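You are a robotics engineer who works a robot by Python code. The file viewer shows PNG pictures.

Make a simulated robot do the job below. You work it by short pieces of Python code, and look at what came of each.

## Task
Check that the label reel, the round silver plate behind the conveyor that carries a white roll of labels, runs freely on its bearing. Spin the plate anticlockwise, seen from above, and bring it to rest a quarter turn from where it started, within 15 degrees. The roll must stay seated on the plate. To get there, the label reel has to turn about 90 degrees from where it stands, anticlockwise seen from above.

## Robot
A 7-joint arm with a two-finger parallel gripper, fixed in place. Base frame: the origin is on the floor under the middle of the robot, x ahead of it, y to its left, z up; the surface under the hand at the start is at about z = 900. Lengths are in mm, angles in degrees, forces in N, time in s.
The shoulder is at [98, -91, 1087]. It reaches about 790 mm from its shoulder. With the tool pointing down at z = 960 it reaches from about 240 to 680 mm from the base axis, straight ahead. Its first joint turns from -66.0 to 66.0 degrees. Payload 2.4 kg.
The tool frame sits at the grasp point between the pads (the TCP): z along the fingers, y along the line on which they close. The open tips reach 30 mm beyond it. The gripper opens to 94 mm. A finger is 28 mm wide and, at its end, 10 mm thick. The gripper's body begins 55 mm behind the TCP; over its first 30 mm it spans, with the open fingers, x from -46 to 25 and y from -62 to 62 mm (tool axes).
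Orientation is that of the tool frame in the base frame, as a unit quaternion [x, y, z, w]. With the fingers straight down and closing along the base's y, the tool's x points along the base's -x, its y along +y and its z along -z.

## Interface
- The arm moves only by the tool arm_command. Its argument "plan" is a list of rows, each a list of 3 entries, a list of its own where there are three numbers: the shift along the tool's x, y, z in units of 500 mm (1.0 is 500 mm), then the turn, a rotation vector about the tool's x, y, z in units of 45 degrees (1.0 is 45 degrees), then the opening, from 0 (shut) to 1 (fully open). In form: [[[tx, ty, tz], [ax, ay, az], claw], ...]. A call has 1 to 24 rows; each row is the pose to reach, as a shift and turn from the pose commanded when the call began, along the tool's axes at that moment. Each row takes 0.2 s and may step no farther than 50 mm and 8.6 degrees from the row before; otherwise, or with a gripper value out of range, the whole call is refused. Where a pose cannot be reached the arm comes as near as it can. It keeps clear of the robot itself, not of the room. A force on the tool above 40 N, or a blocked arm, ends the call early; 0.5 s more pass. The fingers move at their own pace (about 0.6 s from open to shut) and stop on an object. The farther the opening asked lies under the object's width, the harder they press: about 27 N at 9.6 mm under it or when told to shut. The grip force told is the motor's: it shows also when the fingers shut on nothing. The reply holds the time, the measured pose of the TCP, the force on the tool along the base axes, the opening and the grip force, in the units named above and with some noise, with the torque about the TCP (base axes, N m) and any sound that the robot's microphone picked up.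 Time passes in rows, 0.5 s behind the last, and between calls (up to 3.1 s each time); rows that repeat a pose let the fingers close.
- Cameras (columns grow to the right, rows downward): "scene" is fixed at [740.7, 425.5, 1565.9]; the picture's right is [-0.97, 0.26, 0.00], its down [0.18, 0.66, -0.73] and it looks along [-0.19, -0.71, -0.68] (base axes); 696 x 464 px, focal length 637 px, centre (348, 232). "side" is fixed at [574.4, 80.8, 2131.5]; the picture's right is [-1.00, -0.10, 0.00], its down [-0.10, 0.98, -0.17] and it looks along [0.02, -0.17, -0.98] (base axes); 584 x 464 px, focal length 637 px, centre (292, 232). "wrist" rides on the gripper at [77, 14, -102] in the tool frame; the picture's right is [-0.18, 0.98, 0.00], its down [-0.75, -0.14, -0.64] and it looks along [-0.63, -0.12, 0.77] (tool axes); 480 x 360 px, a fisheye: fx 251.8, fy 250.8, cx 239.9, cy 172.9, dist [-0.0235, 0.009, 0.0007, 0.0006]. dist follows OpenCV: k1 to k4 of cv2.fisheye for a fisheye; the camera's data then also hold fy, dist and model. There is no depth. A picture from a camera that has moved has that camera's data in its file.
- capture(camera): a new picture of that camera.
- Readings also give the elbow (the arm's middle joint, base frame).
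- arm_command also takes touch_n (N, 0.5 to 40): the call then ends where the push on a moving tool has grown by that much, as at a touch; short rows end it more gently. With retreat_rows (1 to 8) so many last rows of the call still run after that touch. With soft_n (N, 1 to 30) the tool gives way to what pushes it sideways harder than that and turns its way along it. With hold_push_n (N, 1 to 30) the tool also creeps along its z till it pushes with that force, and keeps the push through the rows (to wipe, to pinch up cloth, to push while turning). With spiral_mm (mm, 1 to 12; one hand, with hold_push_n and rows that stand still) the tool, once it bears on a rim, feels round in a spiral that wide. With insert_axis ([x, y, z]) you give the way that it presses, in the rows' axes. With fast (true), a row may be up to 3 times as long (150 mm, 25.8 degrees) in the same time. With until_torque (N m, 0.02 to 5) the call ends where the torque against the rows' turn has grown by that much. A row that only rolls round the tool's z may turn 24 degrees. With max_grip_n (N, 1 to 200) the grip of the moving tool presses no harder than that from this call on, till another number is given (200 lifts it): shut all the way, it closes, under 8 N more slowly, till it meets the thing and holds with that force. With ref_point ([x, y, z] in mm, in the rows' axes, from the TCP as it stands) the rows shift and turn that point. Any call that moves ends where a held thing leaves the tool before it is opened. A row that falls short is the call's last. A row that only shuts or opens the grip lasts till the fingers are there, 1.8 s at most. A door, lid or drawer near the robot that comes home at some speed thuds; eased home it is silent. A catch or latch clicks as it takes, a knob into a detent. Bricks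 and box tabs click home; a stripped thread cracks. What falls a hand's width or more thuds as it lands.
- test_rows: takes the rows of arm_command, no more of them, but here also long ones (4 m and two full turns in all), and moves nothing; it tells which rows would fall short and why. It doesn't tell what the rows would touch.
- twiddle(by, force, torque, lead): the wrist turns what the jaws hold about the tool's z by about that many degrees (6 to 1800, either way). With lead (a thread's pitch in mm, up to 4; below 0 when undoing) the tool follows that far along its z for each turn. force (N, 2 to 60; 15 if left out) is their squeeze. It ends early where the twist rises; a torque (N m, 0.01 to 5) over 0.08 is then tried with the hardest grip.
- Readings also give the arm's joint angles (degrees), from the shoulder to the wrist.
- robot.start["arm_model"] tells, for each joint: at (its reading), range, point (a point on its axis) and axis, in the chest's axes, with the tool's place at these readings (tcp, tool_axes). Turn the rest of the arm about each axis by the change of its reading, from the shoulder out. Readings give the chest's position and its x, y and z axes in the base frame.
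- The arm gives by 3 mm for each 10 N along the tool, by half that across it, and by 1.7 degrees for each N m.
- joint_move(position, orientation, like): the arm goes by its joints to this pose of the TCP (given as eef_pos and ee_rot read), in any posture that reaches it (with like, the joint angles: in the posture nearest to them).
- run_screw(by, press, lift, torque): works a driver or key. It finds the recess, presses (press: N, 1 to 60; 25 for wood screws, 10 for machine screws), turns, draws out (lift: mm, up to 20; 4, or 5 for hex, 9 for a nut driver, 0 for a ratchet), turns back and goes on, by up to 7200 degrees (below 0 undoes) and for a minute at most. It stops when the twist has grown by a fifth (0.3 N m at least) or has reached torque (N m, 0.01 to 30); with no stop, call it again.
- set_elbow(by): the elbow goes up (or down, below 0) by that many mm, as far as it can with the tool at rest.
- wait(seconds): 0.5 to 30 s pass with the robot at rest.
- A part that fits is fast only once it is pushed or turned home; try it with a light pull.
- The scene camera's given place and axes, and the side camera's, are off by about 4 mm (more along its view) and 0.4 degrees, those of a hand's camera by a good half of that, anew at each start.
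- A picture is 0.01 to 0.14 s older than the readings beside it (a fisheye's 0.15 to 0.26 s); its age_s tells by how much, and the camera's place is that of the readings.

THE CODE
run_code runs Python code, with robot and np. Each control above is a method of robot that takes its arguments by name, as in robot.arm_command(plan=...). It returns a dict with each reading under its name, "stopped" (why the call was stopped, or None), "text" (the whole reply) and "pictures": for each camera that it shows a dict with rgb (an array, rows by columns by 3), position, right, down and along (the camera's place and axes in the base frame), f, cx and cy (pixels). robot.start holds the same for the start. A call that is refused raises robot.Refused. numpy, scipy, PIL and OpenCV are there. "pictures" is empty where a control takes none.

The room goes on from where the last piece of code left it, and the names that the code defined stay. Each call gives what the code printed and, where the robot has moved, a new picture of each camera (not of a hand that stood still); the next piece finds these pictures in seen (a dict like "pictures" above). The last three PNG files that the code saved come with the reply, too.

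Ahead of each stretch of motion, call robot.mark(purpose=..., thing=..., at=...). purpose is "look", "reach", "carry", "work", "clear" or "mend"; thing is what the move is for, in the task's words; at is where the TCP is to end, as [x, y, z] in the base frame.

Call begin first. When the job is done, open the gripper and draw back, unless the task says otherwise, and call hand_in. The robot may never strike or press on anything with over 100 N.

Request:
begin()

```text
The code runs in /workdir/runs/start0.
time_s: 0.0
eef_pos: [442.2, -86.5, 1132.5]
ee_rot: [0.001, 1.0, 0.0, -0.001]
ft_force: [-0.4, 0.0, 1.2]
moment: [0.0, 0.02, 0.0]
finger_gap: 93.9
gripper_force: 0.1
joint angles: [43.0, -43.6, 11.4, 99.4, 0.0, 69.2, 0.7]
elbow: [181.2, -88.8, 1399.5]
chest position: [0.1, 0.4, 1118.8]
chest axes: [[1.0, 0.0, 0.0], [0.0, 1.0, 0.0], [0.0, 0.0, 1.0]]
at 0 s; pictures: scene, wrist, side
```

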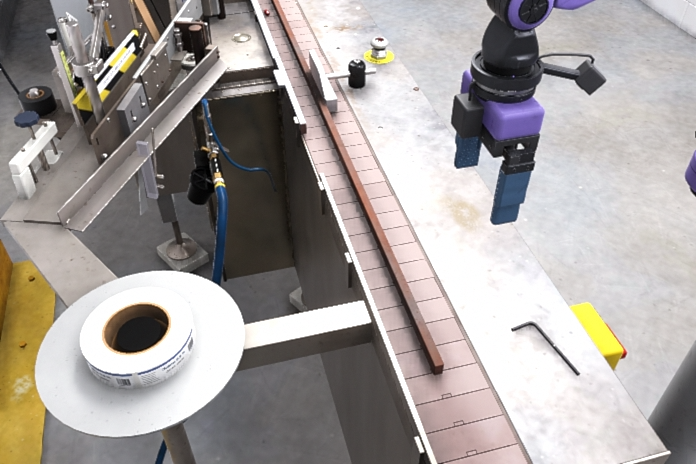

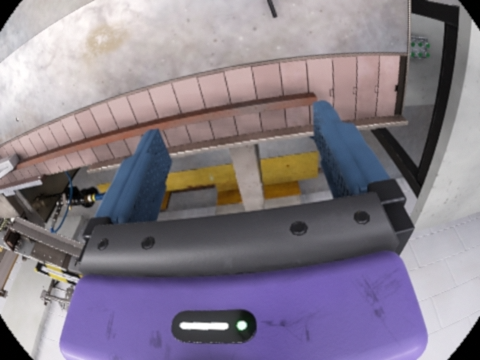

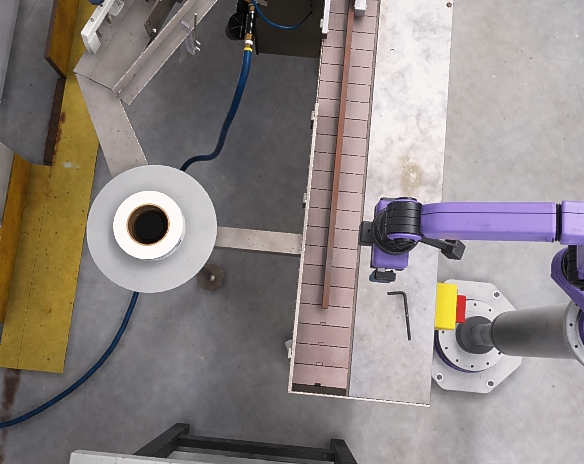

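```python
import numpy as np, cv2
from PIL import Image
s=robot.start
print(s.keys())
print(s['arm_model'])
for k,p in s['pictures'].items():
    print(k,{a:(b if a!='rgb' else b.shape) for a,b in p.items()})
P0=s['pictures']
def crop(p,box,sc,name):
    im=Image.fromarray(p['rgb']).crop(box); im=im.resize((im.width*sc,im.height*sc),Image.LANCZOS); im.save(name)
crop(P0['scene'],(20,250,280,464),4,'a.png')
crop(P0['side'],(70,150,240,310),6,'b.png')
```

```text
dict_keys(['stopped', 'text', 'time_s', 'eef_pos', 'ee_rot', 'ft_force', 'moment', 'finger_gap', 'gripper_force', 'joint angles', 'elbow', 'chest position', 'chest axes', 'pictures', 'arm_model'])
{'at': [42.98, -43.62, 11.41, 99.37, -0.01, 69.2, 0.65], 'range': [[-64.0, 64.0], [-129.0, 129.0], [-84.0, 118.0], [2.0, 147.0], [-164.0, 164.0], [-115.0, 115.0], [-172.0, 172.0]], 'point': [[0.0, 0.0, -113.0], [98.0, -91.4, -33.0], [98.0, -91.4, 0.0], [181.6, -90.4, 280.2], [271.4, -89.4, 274.5], [442.3, -87.5, 209.6], [442.3, -87.5, 146.6]], 'axis': [[0.0, 0.0, -1.0], [0.0, 0.0, -1.0], [-0.0112, 0.9999, 0.0], [-0.0112, 0.9999, 0.0], [0.9349, 0.0105, -0.3548], [-0.0113, 0.9999, -0.0001], [0.0002, -0.0001, -1.0]], 'slides': [False, False, False, False, False, False, False], 'tcp': [442.4, -87.5, 11.6], 'tool_axes': [[-1.0, 0.0001, -0.0002], [0.0001, 1.0, -0.0001], [0.0002, -0.0001, -1.0]]}
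scene {'position': array([ 740.7,  425.5, 1565.9]), 'right': array([-0.9661,  0.2582,  0.    ]), 'down': array([ 0.176 ,  0.6585, -0.7317]), 'along': array([-0.189 , -0.7069, -0.6817]), 'f': 637.4, 'cx': 348.0, 'cy': 232.0, 'age_s': 0.1, 'rgb': (464, 696, 3)}
wrist {'position': array([ 366.3,  -73.5, 1233.9]), 'right': array([1.853e-01, 9.827e-01, 1.000e-04]), 'down': array([ 0.7524, -0.1418,  0.6433]), 'along': array([ 0.6321, -0.1191, -0.7656]), 'f': 251.8, 'cx': 239.9, 'cy': 172.9, 'fy': 250.8, 'dist': array([-0.0235,  0.009 ,  0.0007,  0.0006]), 'model': 'fisheye', 'age_s': 0.237, 'rgb': (360, 480, 3)}
side {'position': array([ 574.4,   80.8, 2131.5]), 'right': array([-0.9952, -0.0981,  0.    ]), 'down': array([-0.0966,  0.9801, -0.1734]), 'along': array([ 0.017 , -0.1726, -0.9848]), 'f': 637.4, 'cx': 292.0, 'cy': 232.0, 'age_s': 0.073, 'rgb': (464, 584, 3)}
at 0 s; pictures: a.png, b.png
```

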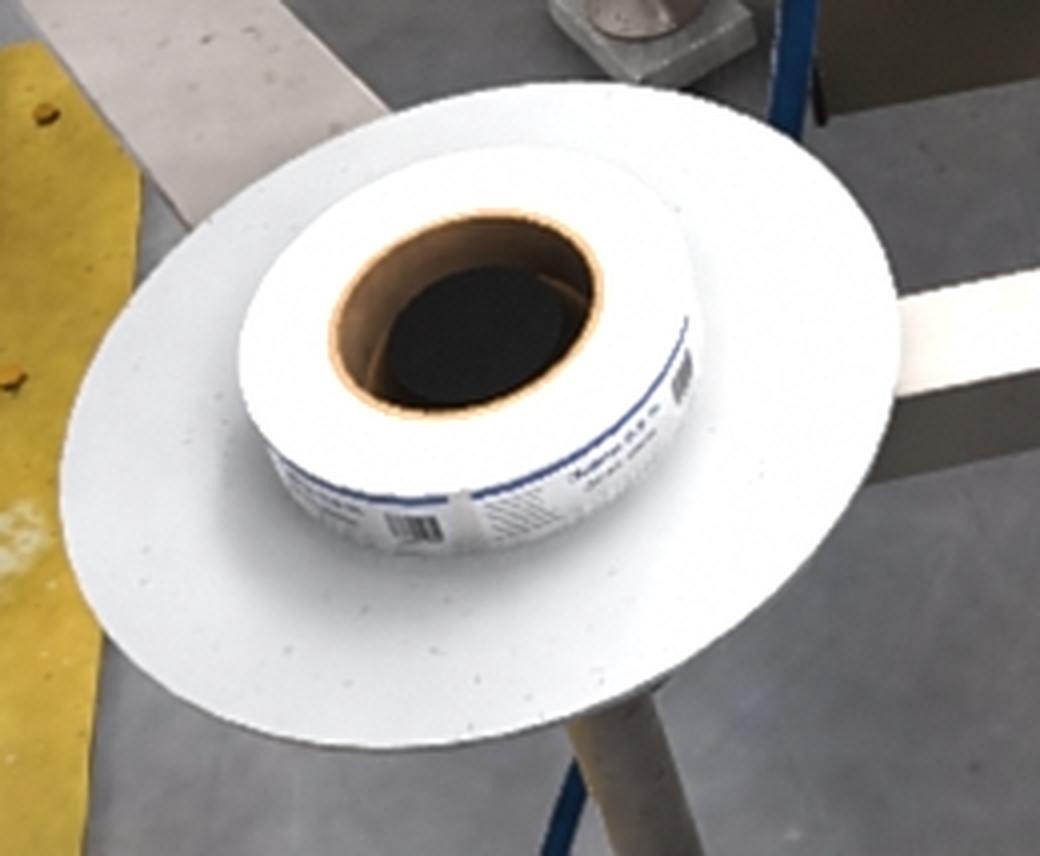

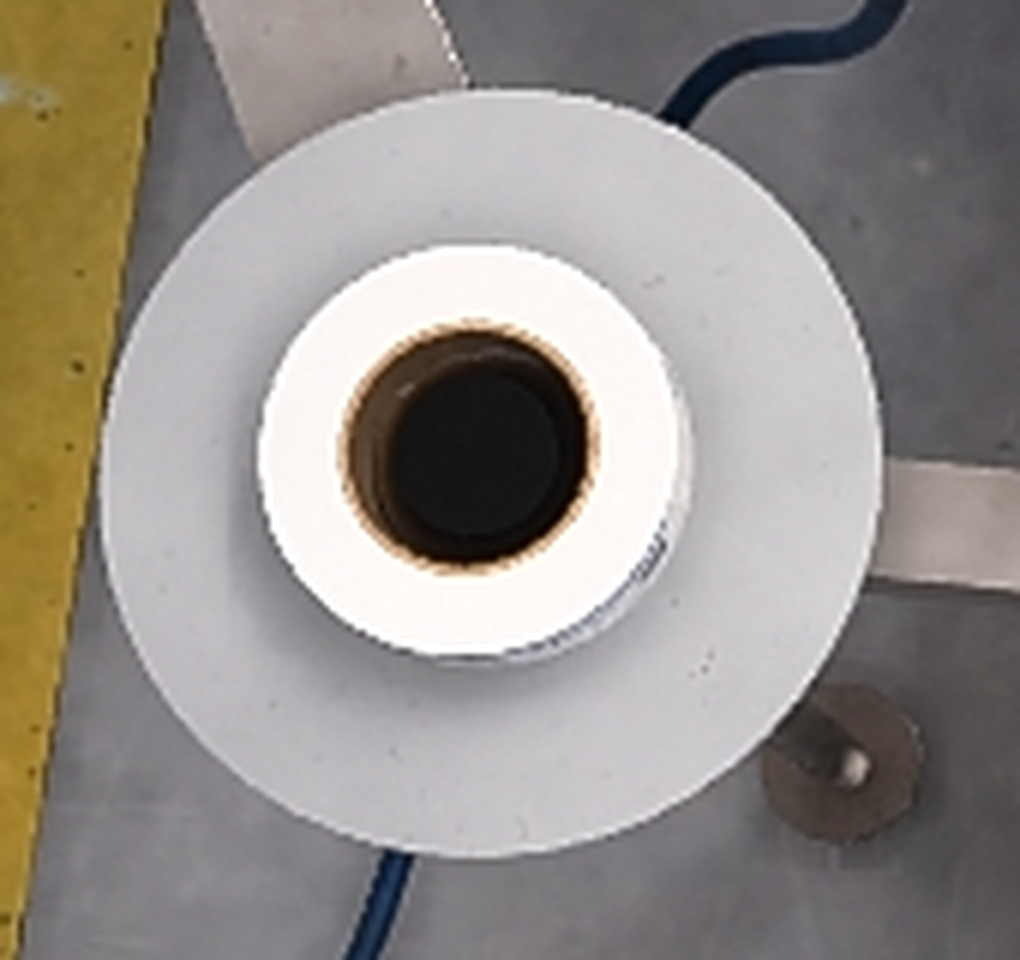

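```python
from scipy.optimize import least_squares
from scipy.ndimage import map_coordinates, gaussian_filter
from scipy.spatial.transform import Rotation as Rot
def proj(p,X):
    X=np.atleast_2d(X)-p['position']
    x=X@p['right'];y=X@p['down'];z=X@p['along']
    if p.get('model')=='fisheye':
        r=np.hypot(x,y);th=np.arctan2(r,z);k=p['dist']
        td=th*(1+k[0]*th**2+k[1]*th**4+k[2]*th**6+k[3]*th**8)
        return np.c_[p['cx']+p['f']*td*x/r,p['cy']+p['fy']*td*y/r]
    return np.c_[p['cx']+p['f']*x/z,p['cy']+p['f']*y/z]
def ray(p,uv):
    uv=np.atleast_2d(uv).astype(float)
    if p.get('model')=='fisheye':
        a=(uv[:,0]-p['cx'])/p['f'];b=(uv[:,1]-p['cy'])/p['fy'];td=np.hypot(a,b);th=td.copy();k=p['dist']
        for i in range(20): th=td/(1+k[0]*th**2+k[1]*th**4+k[2]*th**6+k[3]*th**8)
        d=np.c_[np.sin(th)*a/td,np.sin(th)*b/td,np.cos(th)]
    else:
        d=np.c_[(uv[:,0]-p['cx'])/p['f'],(uv[:,1]-p['cy'])/p['f'],np.ones(len(uv))]
    return d@np.array([p['right'],p['down'],p['along']])
def onz(p,uv,z):
    d=ray(p,uv);t=(z-p['position'][2])/d[:,2]
    return p['position']+d*t[:,None]
def avg(cam,n=8):
    ims=[robot.capture(camera=cam)['pictures'][cam] for i in range(n)]
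    p=dict(ims[0]);p['f32']=np.mean([i['rgb'].astype(float) for i in ims],0);p['rgb']=p['f32'].round().astype(np.uint8);return p
A0={c:avg(c,6) for c in ['scene','side']}
sc=lambda pts:np.array(pts)/4+[20,250]-.5
sd=lambda pts:np.array(pts)/6+[70,150]-.5
plate={'scene':sc([(60,480),(130,300),(250,190),(400,112),(580,82),(760,124),(870,222),(899,330),(870,480),(770,610),(650,688),(400,748),(200,708),(100,620)]),
'side':sd([(100,480),(490,88),(882,470),(490,857),(260,163),(680,135),(790,715),(200,730)])}
roll={'scene':sc([(240,360),(300,240),(520,146),(660,200),(690,310),(600,430),(440,494),(290,455)]),'side':sd([(258,450),(470,243),(678,450),(470,655)])}
core={'scene':sc([(340,340),(490,216),(594,290),(440,410)]),'side':sd([(348,450),(470,330),(588,447),(465,565)])}
def fit(o,x0):
    def res(x):
        return np.concatenate([np.linalg.norm(onz(P0[c],o[c],x[2])[:,:2]-x[:2],axis=1)-x[3] for c in o])
    r=least_squares(res,x0);return r.x.round(1),r.fun.round(1)
for o in (plate,roll,core): print(fit(o,[850,-100,950,100]))
print(robot.capture(camera='side')['text'])
```

```text
(array([ 864.5, -114.7,  916.7,  127.4]), array([-0.5,  0. , -1. ,  0.7,  1.3,  0.7,  1.4,  0.6,  2.8,  3.4,  2. ,
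       -0.7, -0.9, -1.2,  1.7, -0.3, -4. , -1.6,  3.3, -3.8, -2.5, -1.5]))
(array([ 864.1, -114.4,  951.3,   66.4]), array([-0.7, -1.6,  0.9,  1.1,  2.1,  0.5,  0.7, -1.2,  2.7,  0.1, -3.5,
       -1. ]))
(array([ 865.2, -114.4,  952. ,   37.6]), array([-1.9, -0.3,  2. , -0.1,  2. ,  0.4, -1.8, -0.3]))
taken
at 0 s; pictures: none, as the robot has not moved
```

```python
crop(A0['scene'],(420,0,640,240),4,'a.png')
crop(A0['side'],(200,160,480,330),4,'b.png')
crop(A0['scene'],(220,230,520,464),4,'c.png')
for c in A0:
    print(c,proj(P0[c],[P0['wrist']['position'],s['eef_pos'],np.array(s['eef_pos'])+[0,47,-30],np.array(s['eef_pos'])+[0,-47,-30]]).round(1))
```

```text
scene [[576.4  83.3]
 [487.5 167.2]
 [501.  214.1]
 [467.6 164.3]]
side [[448.2 249.2]
 [385.3 245.9]
 [380.6 277.3]
 [384.8 220.5]]
at 0 s; pictures: a.png, b.png, c.png
```

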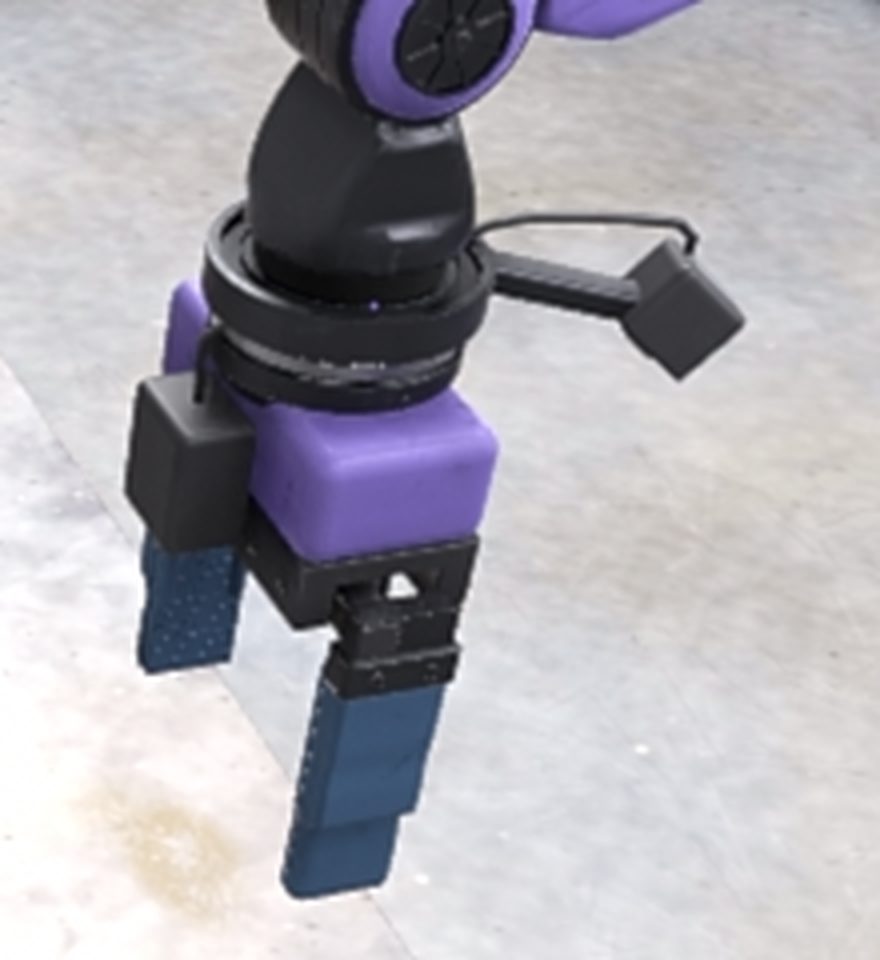

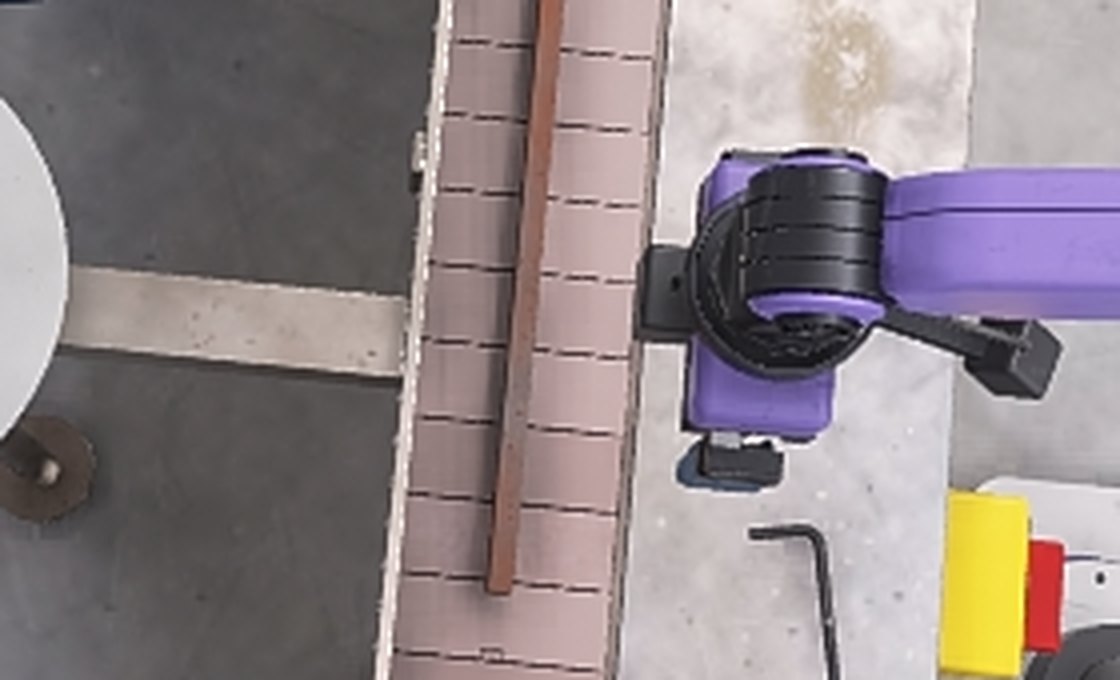

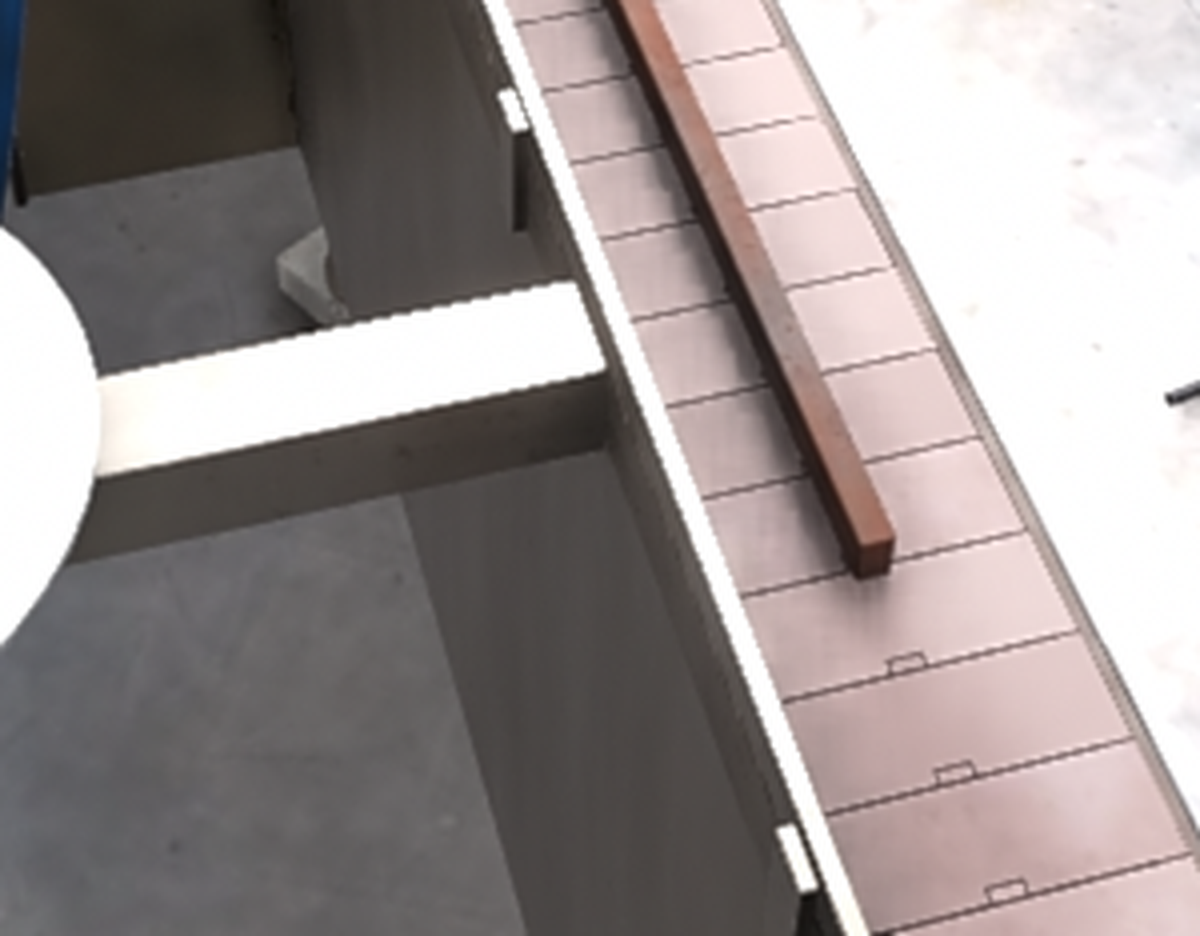

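```python
def tri(obs):
    A=np.zeros((3,3));b=np.zeros(3)
    for p,uv in obs:
        d=ray(p,uv)[0];d/=np.linalg.norm(d);M=np.eye(3)-np.outer(d,d);A+=M;b+=M@p['position']
    X=np.linalg.solve(A,b);return X.round(1),[(proj(p,X)[0]-uv).round(1) for p,uv in obs]
print('rail',tri([(P0['scene'],(438,365.3)),(P0['side'],(324,307.5))]))
print('bracket',tri([(P0['scene'],(348,257)),(P0['side'],(304.3,197.5))]))
print('bracket2',tri([(P0['scene'],(419,444)),(P0['side'],(290,348))]))
print('beam',tri([(P0['scene'],(371,322)),(P0['side'],(299.5,253.5))]))
# subpixel edge fit
def edge(p,c,z,r,w=7,angs=np.arange(0,360,4)):
    g=gaussian_filter(p['rgb'].astype(float).mean(2),0.6);out=[]
    rr=np.arange(r-w,r+w,.2)
    for a in np.radians(angs):
        X=np.c_[c[0]+rr*np.cos(a),c[1]+rr*np.sin(a),np.full(len(rr),z)];uv=proj(p,X)
        v=map_coordinates(g,[uv[:,1],uv[:,0]],order=3);d=-np.gradient(v);i=d.argmax()
        if d[i]>1.5: out.append(uv[i])
    return np.array(out)
E={c:edge(A0[c],[864.5,-114.7],916.7,127.4) for c in A0}
for z in (905,910,915,920,925):
    for c in E:
        X=onz(P0[c],E[c]+.5,z)
        r=least_squares(lambda x:np.linalg.norm(X[:,:2]-x[:2],axis=1)-x[2],[860,-110,127],loss='soft_l1');print(z,c,r.x.round(1),r.fun.std().round(2),len(X))
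C=np.array([864.0,-114.0]);ZP=917
def Rtool(tilt,yaw):
    return Rot.from_euler('z',yaw,degrees=True)*Rot.from_euler('y',-tilt,degrees=True)*Rot.from_quat([0,1,0,0])
TIP=np.array([13,0,29.])
def pose(ang,r,z,tilt,yaw):
    R=Rtool(tilt,yaw);a=np.radians(ang)
    return np.array([C[0]+r*np.cos(a),C[1]+r*np.sin(a),z])-R.apply(TIP),R
def rows(poses,p0,R0,g):
    g=np.broadcast_to(g,len(poses))
    return [[(R0.inv().apply(p-p0)/500).tolist(),((R0.inv()*R).as_rotvec(degrees=True)/45).tolist(),float(gi)] for (p,R),gi in zip(poses,g)]
p0=np.array(s['eef_pos']);R0=Rot.from_quat(s['ee_rot'])
print(Rtool(35,0).as_matrix().round(2))
for tilt in (28,32,36,40,45):
    ps=[pose(127.5,108,ZP+25,tilt,-7.5)]+[pose(a,108,ZP,tilt,-7.5) for a in np.linspace(127.5,227.5,11)]+[pose(227.5,108,ZP+30,tilt,-7.5)]
    print(tilt,robot.test_rows(plan=rows(ps,p0,R0,0))['text'], 'cam',(ps[5][0]+ps[5][1].apply([77,14,-102])).round())
```

```text
rail (array([517.9,   7.8, 913.6]), [array([-2.5, -0.4]), array([1.4, 0.9])])
bracket (array([ 575.6, -202.7,  911.8]), [array([-1.9, -0.2]), array([1.3, 0.6])])
bracket2 (array([572.9,  90.6, 895.9]), [array([-4.5, -0.9]), array([2.3, 1.5])])
beam (array([573.6, -93.6, 893.9]), [array([-2.6, -0.3]), array([1.6, 0.8])])
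905 scene [ 865.4 -124.4  129.7] 0.25 90
905 side [ 869.4 -115.7  127.4] 0.28 90
910 scene [ 864.4 -120.2  128.7] 0.25 90
910 side [ 868.2 -114.9  126.9] 0.28 90
915 scene [ 863.5 -116.   127.7] 0.25 90
915 side [ 867.  -114.1  126.4] 0.28 90
920 scene [ 862.6 -111.9  126.8] 0.25 90
920 side [ 865.8 -113.3  125.8] 0.28 90
925 scene [ 861.6 -107.7  125.8] 0.24 90
925 side [ 864.6 -112.5  125.3] 0.27 90
[[-0.82  0.    0.57]
 [ 0.    1.    0.  ]
 [-0.57  0.   -0.82]]
28 would fall short: row 1, 2, 11, 12, 13 (row 1: the arm can't take that pose from this posture; short by 12.0 mm and 1.0 degrees; no clear posture reaches the last pose from here; it does with the tool turned by [-2.0, -15.0, 0.0] degrees about the base axes) cam [ 643.  -61. 1003.]
32 would fall short: row 12, 13 (row 12: the arm can't take that pose from this posture; short by 12.0 mm and 0.0 degrees; no clear posture reaches the last pose from here; it does with the tool turned by [8.0, -12.0, 6.0] degrees about the base axes) cam [638. -61. 994.]
36 every row is in reach cam [633. -60. 985.]
40 every row is in reach cam [628. -59. 976.]
45 every row is in reach cam [624. -59. 964.]
at 0 s; pictures: scene, wrist, side
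```

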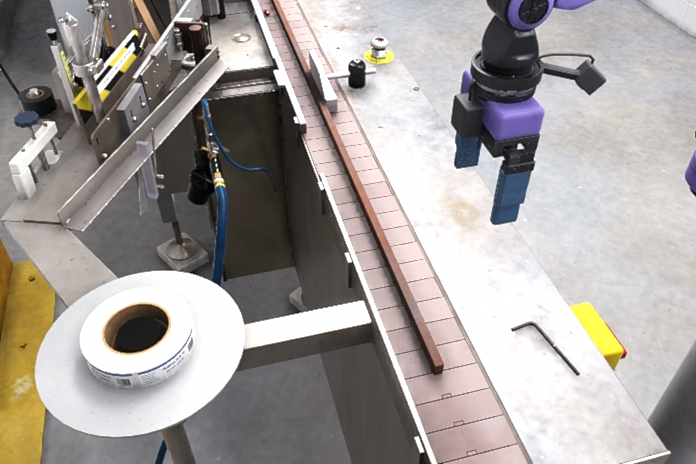

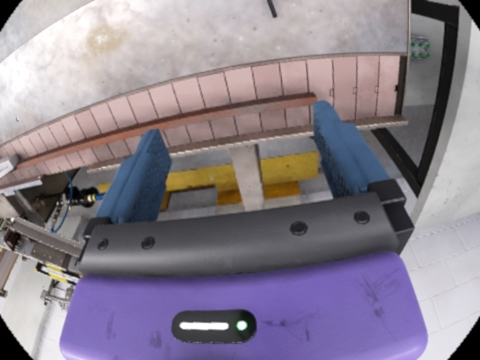

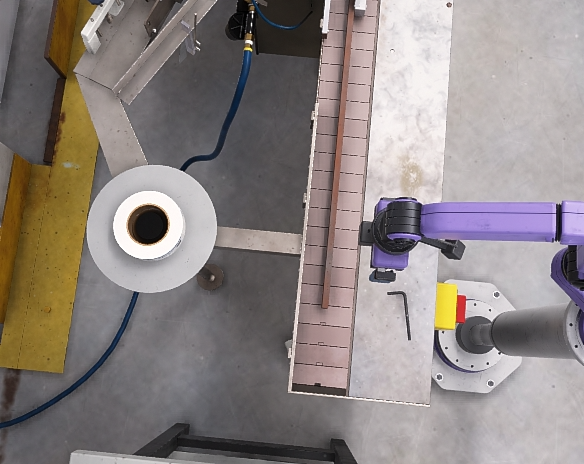

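```python
C=np.array([864.5,-114.0]);TILT,YAW,RR,A_S=40,-7.5,110,127.5
p1,R1=pose(A_S,RR,ZP+18,TILT,YAW)
n=16;ps=[]
ctrl=np.array([p1[0]-40,p1[1]-6,p1[2]+110])
for i in range(1,n+1):
    t=i/n;u=t*t*(3-2*t)
    ps.append(((1-u)**2*p0+2*u*(1-u)*ctrl+u*u*p1,R0*Rot.from_rotvec((R0.inv()*R1).as_rotvec()*u)))
print(np.linalg.norm(np.diff([p0]+[p for p,_ in ps],axis=0),axis=1).round())
g=np.clip(1-np.arange(1,n+1)/8,0,1)
pl=rows(ps,p0,R0,g)
t=robot.test_rows(plan=pl)['text'];print(t)
if 'every row' in t:
    robot.mark(purpose='reach',thing='label reel plate',at=pose(A_S,RR,ZP,TILT,YAW)[0].round(1).tolist())
    r=robot.arm_command(plan=pl);print(r['text'],p1,R1.as_quat())
```

```text
[ 7. 20. 30. 36. 40. 42. 41. 38. 34. 30. 25. 21. 16. 12.  8.  3.]
every row is in reach
time_s: 3.6
eef_pos: [788.9, -23.9, 965.1]
ee_rot: [0.059, 0.937, -0.022, 0.343]
ft_force: [0.5, 0.4, -0.1]
moment: [-0.01, 0.0, 0.03]
finger_gap: 0.2
gripper_force: 20.2
joint angles: [21.4, -25.7, 69.3, 43.9, -16.2, 28.1, 23.3]
elbow: [406.0, -28.1, 1197.0]
joints allow a turn about the tool's z of: [170.0, -190.0]
chest position: [0.1, 0.4, 1118.8]
chest axes: [[1.0, 0.0, 0.0], [0.0, 1.0, 0.0], [0.0, 0.0, 1.0]] [788.92825785 -25.59786985 965.57152778] [ 0.06145884  0.93768067 -0.02236919  0.34128785]
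at 4 s; pictures: scene, wrist, side
```

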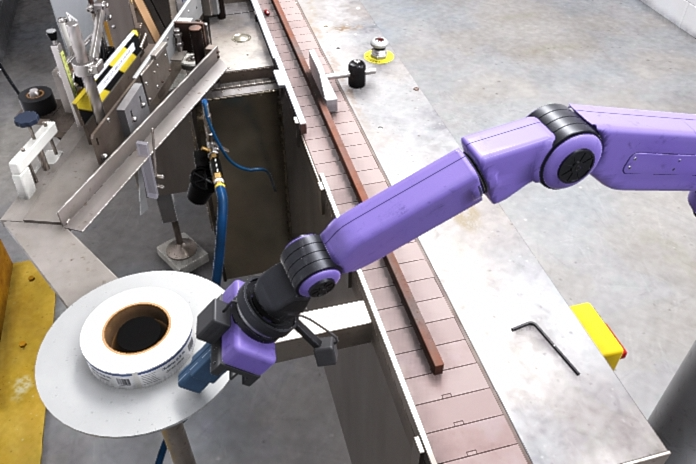

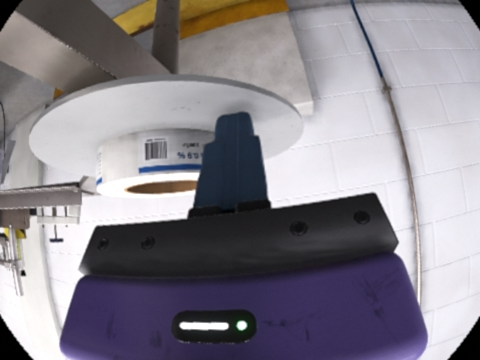

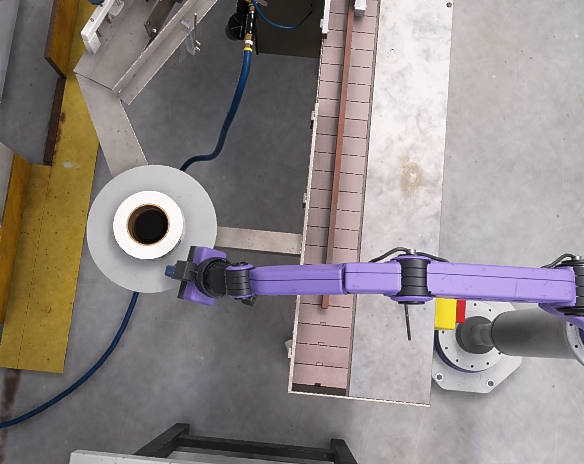

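```python
A1={c:avg(c,6) for c in ['scene','side','wrist']}
def circ(c,z,r,n=90):
    a=np.linspace(0,2*np.pi,n,endpoint=False);return np.c_[c[0]+r*np.cos(a),c[1]+r*np.sin(a),np.full(n,z)]
def over(p,box,k,name,r):
    im=np.array(Image.fromarray(p['rgb']).crop(box).resize(((box[2]-box[0])*k,(box[3]-box[1])*k),Image.LANCZOS))
    R=Rot.from_quat(r['ee_rot']);tips=np.array(r['eef_pos'])+R.apply([[x,y,30] for x in(-14,14) for y in(-10,10)])
    for X,col in((circ(C,ZP,127),(255,0,0)),(circ(C,951.5,66.4),(0,200,0)),(tips,(255,255,0))):
        for uv in proj(p,X): cv2.circle(im,tuple(((uv-box[:2])*k).round().astype(int).tolist()),2,col,-1)
    Image.fromarray(im).save(name)
over(A1['wrist'],(10,40,330,230),4,'a.png',r);over(A1['scene'],(20,250,280,464),4,'b.png',r);over(A1['side'],(70,150,240,310),6,'c.png',r)
```

```text
at 4 s; pictures: a.png, b.png, c.png
```

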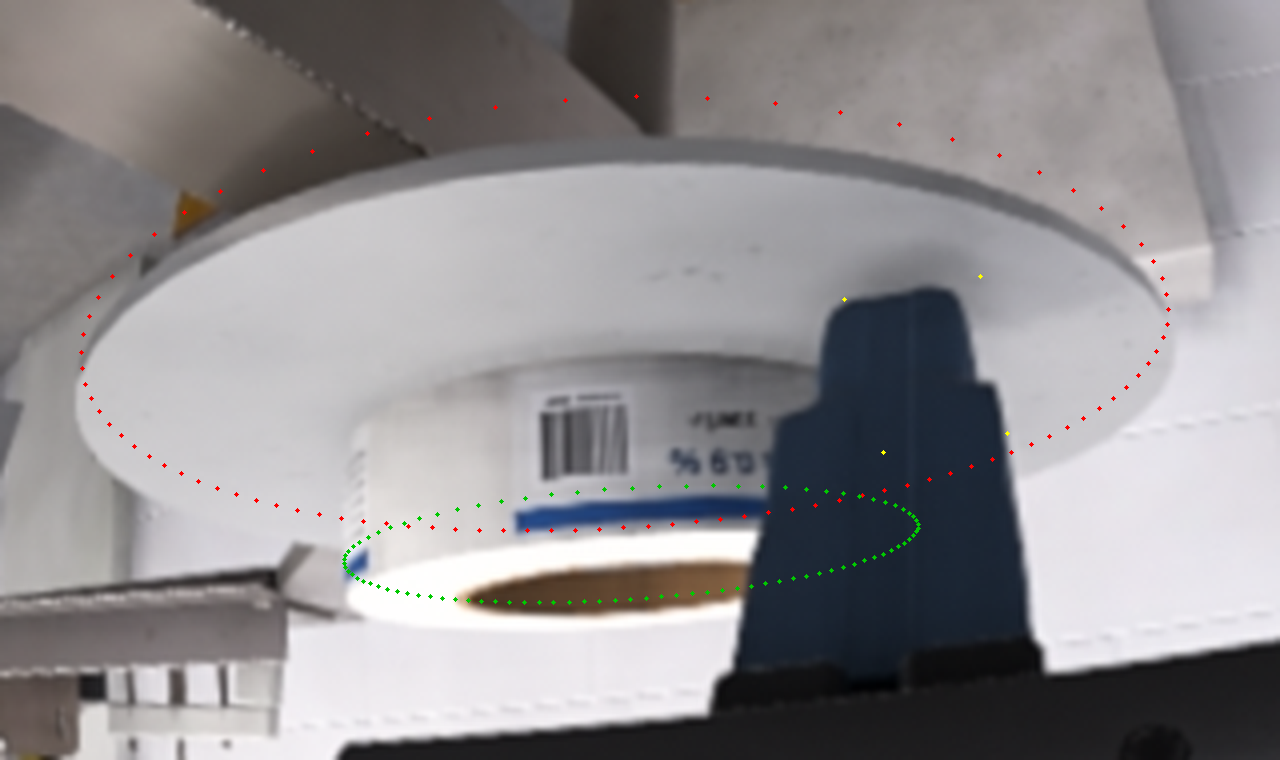

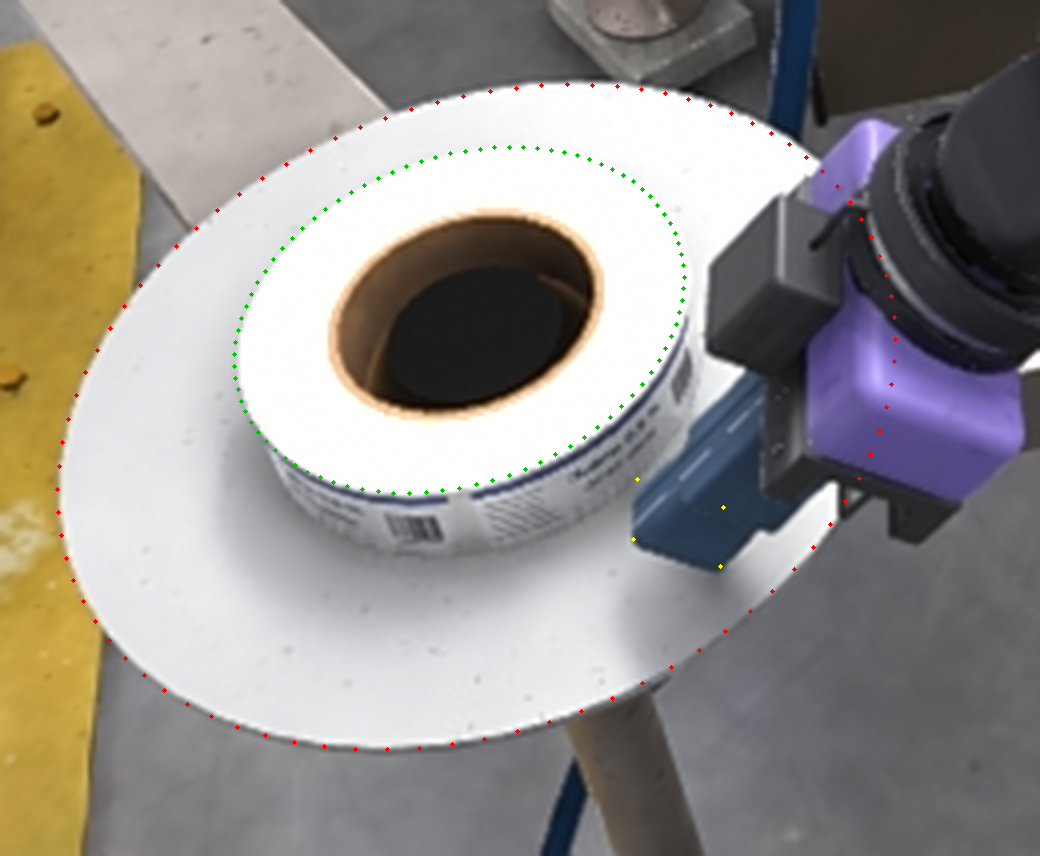

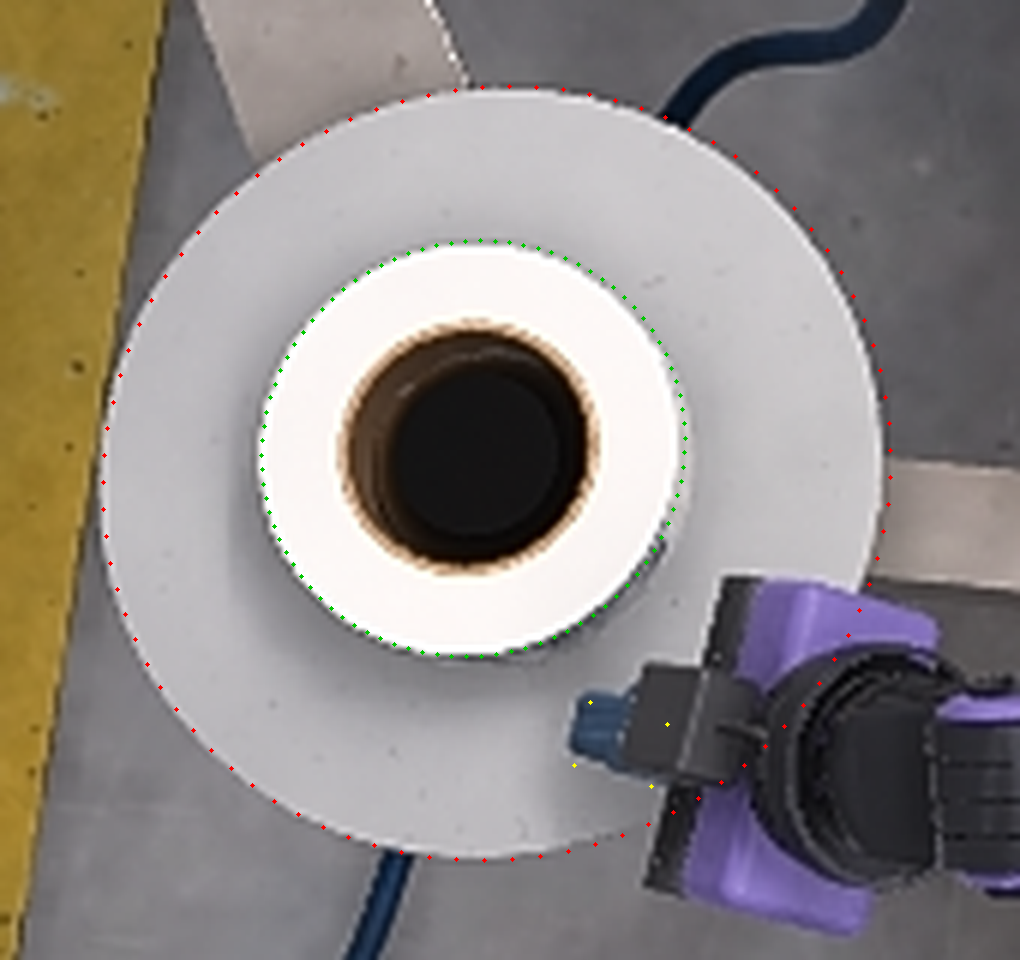

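```python
w=np.array([(77,400),(100,347),(200,277),(300,231),(400,199),(500,177),(650,163),(800,172),(900,190),(1000,217),(1100,259),(1172,335),(1130,415),(1060,458),(130,492),(100,463)])/4+[10,40]
def res(x):
    out=[]
    for p,pts,wt in((A1['wrist'],w,1),(P0['scene'],E['scene'][::6]+.5,.35),(P0['side'],E['side'][::6]+.5,.35)):
        uv=proj(p,circ(x[:2],x[2],x[3],4000));out.append(wt*np.linalg.norm(pts[:,None]-uv[None],axis=2).min(1))
    return np.concatenate(out)
f=least_squares(res,[864,-112,925,126],diff_step=1e-4);print(f.x.round(1),f.fun.round(1))
```

```text
[ 862.6 -112.2  928.   124.8] [0.8 0.1 2.3 1.8 0.8 0.4 1.3 0.8 0.1 0.4 0.1 0.2 2.2 1.8 1.9 1.2 0.1 0.8
 1.5 1.9 1.9 1.9 1.6 1.1 0.2 0.5 1.  1.3 1.3 1.1 0.8 0.3 0.3 0.2 0.1 0.1
 0.  0.1 0.1 0.1 0.2 0.1 0.  0.  0.2 0.2]
at 4 s; pictures: none, as the robot has not moved
```

```python
C=np.array([863.0,-111.8])
dz=np.r_[2.5,4.5,6,np.arange(7,21,1.)]
pl=rows([(p1-[0,0,d],R1) for d in dz],p1,R1,0)
robot.mark(purpose='reach',thing='label reel plate',at=[788.9,-24,956])
r=robot.arm_command(plan=pl,touch_n=2.5);print(r['text'])
tip=np.array(r['eef_pos'])+Rot.from_quat(r['ee_rot']).apply(TIP);print(tip)
```

```text
time_s: 4.9
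eef_pos: [789.1, -24.9, 961.8]
ee_rot: [0.059, 0.937, -0.022, 0.343]
ft_force: [-0.2, 0.0, 1.1]
moment: [-0.02, 0.02, -0.03]
finger_gap: 0.2
gripper_force: 20.4
joint angles: [21.3, -25.5, 69.7, 43.8, -16.3, 27.9, 23.4]
elbow: [405.5, -26.8, 1197.8]
joints allow a turn about the tool's z of: [170.0, -190.0]
chest position: [0.1, 0.4, 1118.8]
chest axes: [[1.0, 0.0, 0.0], [0.0, 1.0, 0.0], [0.0, 0.0, 1.0]]
stopped in row 4: the force on the tool changed by as much as was asked; the commanded pose now lies on the row's line, as far along as the tool got
[797.82383284 -26.02866665 931.2611583 ]
at 5 s; pictures: scene, wrist, side
```

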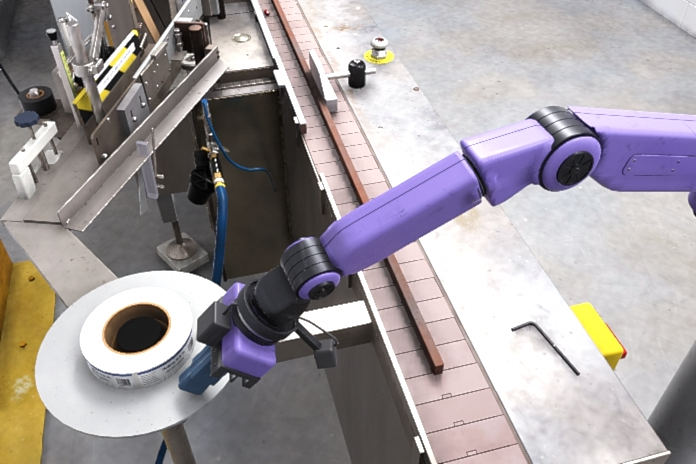

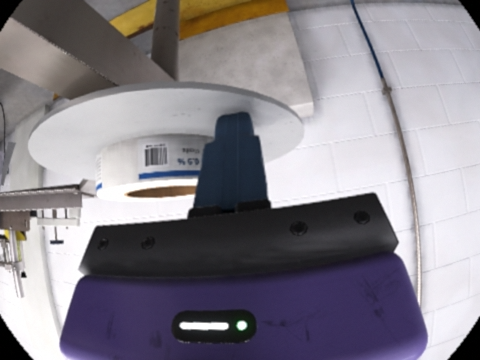

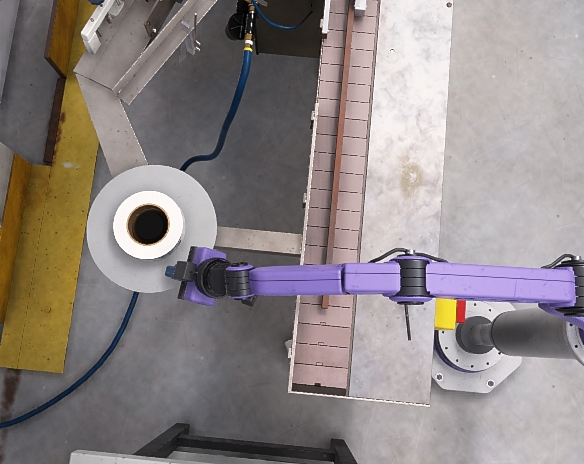

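```python
A2={c:avg(c,6) for c in ['scene','side','wrist']}
ZP=930
def over(p,box,k,name,r):
    im=np.array(Image.fromarray(p['rgb']).crop(box).resize(((box[2]-box[0])*k,(box[3]-box[1])*k),Image.LANCZOS))
    for X,col in((circ(C,ZP,125),(255,0,0)),(circ(C,ZP+33,65.3),(0,200,0))):
        for uv in proj(p,X): cv2.circle(im,tuple(((uv-box[:2])*k).round().astype(int).tolist()),2,col,-1)
    Image.fromarray(im).save(name)
over(A2['wrist'],(10,40,330,230),4,'a.png',r)
FIT={}
for c in E:
    X=onz(P0[c],E[c],ZP);FIT[c]=least_squares(lambda x:np.linalg.norm(X[:,:2]-x[:2],axis=1)-x[2],[860,-110,127]).x
print(FIT)
def top(p,c,k=3):
    g=np.arange(-130*k,130*k)/k;xx,yy=np.meshgrid(g,-g)
    uv=proj(p,np.c_[FIT[c][0]+xx.ravel(),FIT[c][1]+yy.ravel(),np.full(xx.size,ZP)])
    im=p['f32'].mean(2);return map_coordinates(im,[uv[:,1],uv[:,0]],order=3).reshape(xx.shape)
def enh(t): return np.clip(160+(t-cv2.medianBlur(np.clip(t,0,255).astype(np.uint8),31))*6,0,255).astype(np.uint8)
Image.fromarray(np.hstack([enh(top(A0['scene'],'scene')),enh(top(A2['scene'],'scene'))])).save('b.png')
```

```text
{'scene': array([ 861.23712163, -104.50969008,  124.92869495]), 'side': array([ 864.48132137, -112.58302073,  124.82060394])}
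at 5 s; pictures: a.png, b.png
```

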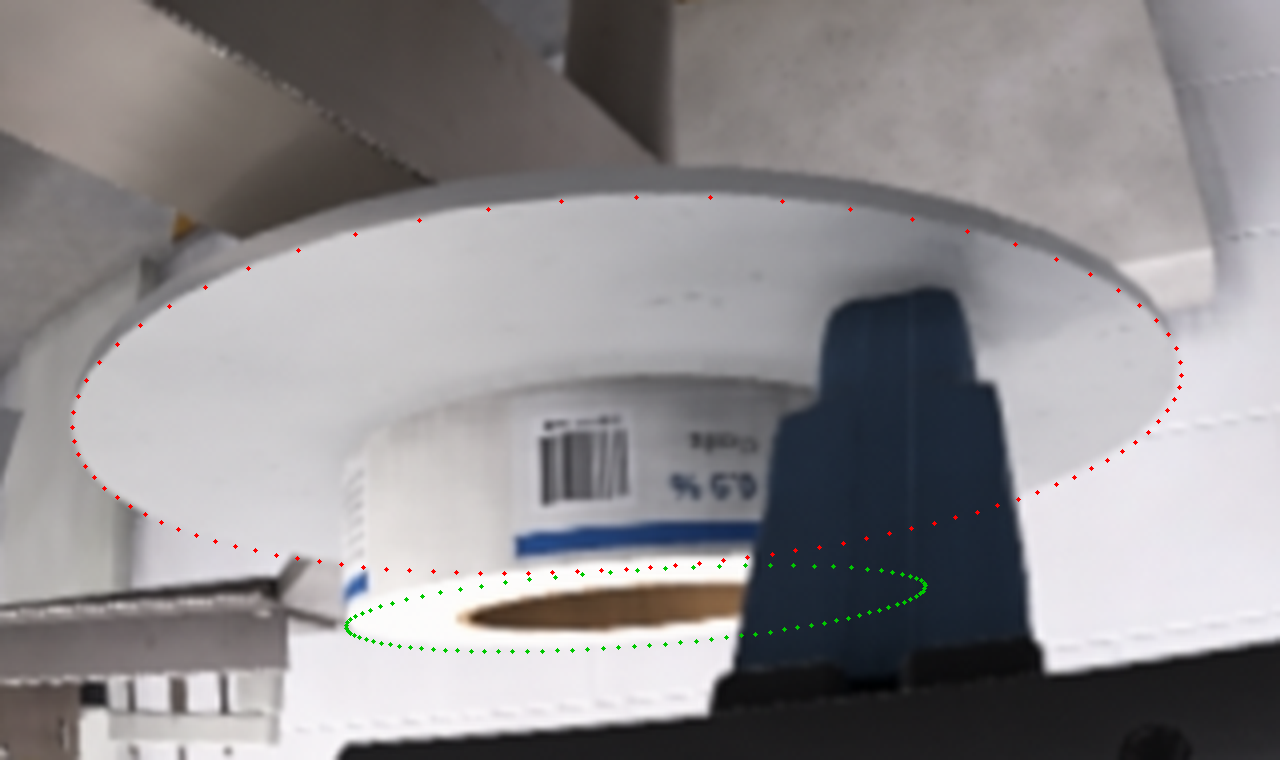

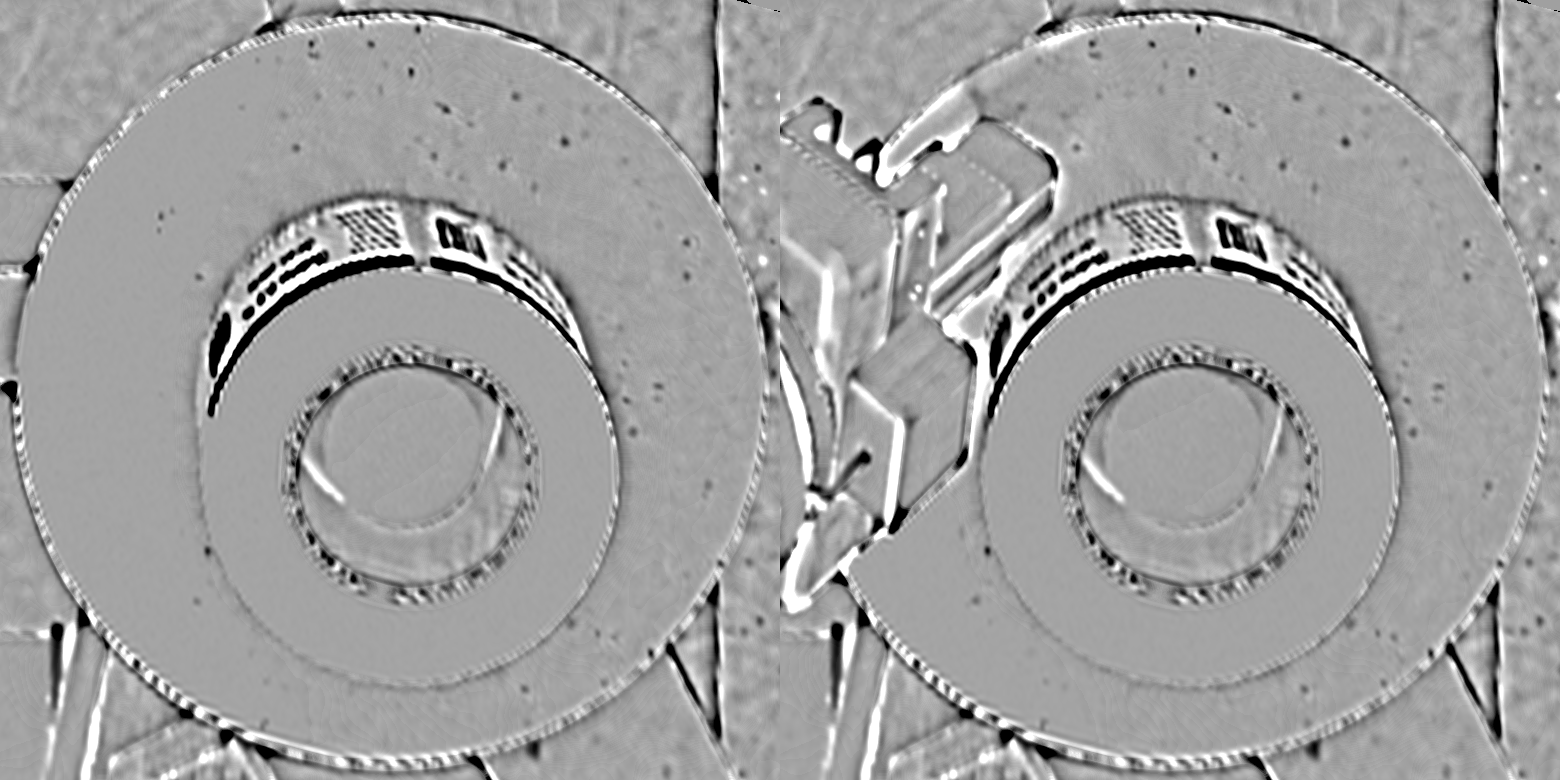

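```python
C=np.array([863.5,-111.8])
v=tip[:2]-C;rad=np.linalg.norm(v);a0=np.degrees(np.arctan2(v[1],v[0]));print(rad,a0)
pa,_=pose(a0,rad,tip[2],TILT,YAW)
t=np.arange(1,21)/20;u=np.r_[0,0,t*t*(3-2*t),1,1]
ps=[pose(a0+90*x,rad,tip[2],TILT,YAW) for x in u]
pl=rows(ps,pa,R1,0)
tt=robot.test_rows(plan=pl)['text'];print(tt)
if 'every row' in tt:
    robot.mark(purpose='work',thing='label reel plate',at=ps[-1][0].round(1).tolist())
    r=robot.arm_command(plan=pl,hold_push_n=4,insert_axis=R1.inv().apply([0,0,-1]).tolist());print(r['text'],ps[-1][0])
    A3={c:avg(c,6) for c in ['scene','side']}
    def polar(t,k=3):
        a=np.radians(np.arange(0,360,.25));rr=np.arange(72,121,.4)
        h=np.clip(t-cv2.medianBlur(np.clip(t,0,255).astype(np.uint8),31),-12,0)
        h=h-gaussian_filter(h,8)
        return map_coordinates(h,[(130-rr[:,None]*np.sin(a))*k,(130+rr[:,None]*np.cos(a))*k],order=1)
    def angle(A):
        for c in ('scene','side'):
            a=polar(top(A0[c],c));b=polar(top(A[c],c))
            cc=np.fft.irfft((np.fft.rfft(b)*np.conj(np.fft.rfft(a))).sum(0))
            from scipy.signal import find_peaks
            cc2=np.r_[cc[-40:],cc];pk=find_peaks(cc2,distance=20)[0];pk=pk[np.argsort(-cc2[pk])][:4]
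            print(c,[((i-40)*.25,round(cc2[i]/cc.std(),1)) for i in pk])
    angle(A3)
    Image.fromarray(np.hstack([np.rot90(enh(top(A0['scene'],'scene'))),enh(top(A3['scene'],'scene'))])).save('b.png')
```

```text
108.02814705901403 127.44172581459068
every row is in reach
time_s: 9.8
eef_pos: [769.3, -176.9, 961.8]
ee_rot: [0.06, 0.937, -0.022, 0.344]
ft_force: [1.5, 1.1, 4.2]
mean force: [1.07, 0.45, 4.46]
moment: [0.06, -0.07, -0.03]
finger_gap: 0.2
gripper_force: 19.6
joint angles: [34.9, -25.9, 69.6, 44.1, 2.4, 25.9, -3.3]
elbow: [388.6, -120.8, 1197.0]
joints allow a turn about the tool's z of: [190.0, -170.0]
chest position: [0.0, 0.4, 1118.8]
chest axes: [[1.0, 0.0, 0.0001], [0.0, 1.0, 0.0], [-0.0001, 0.0, 1.0]] [ 769.1206817  -176.34290444  961.83268608]
scene [(np.float64(0.0), np.float64(9.3)), (np.float64(91.5), np.float64(7.9)), (np.float64(100.75), np.float64(1.2)), (np.float64(303.0), np.float64(1.1))]
side [(np.float64(0.0), np.float64(6.8)), (np.float64(-5.0), np.float64(4.3)), (np.float64(355.0), np.float64(4.3)), (np.float64(91.5), np.float64(1.6))]
at 10 s; pictures: scene, wrist, side, b.png
```

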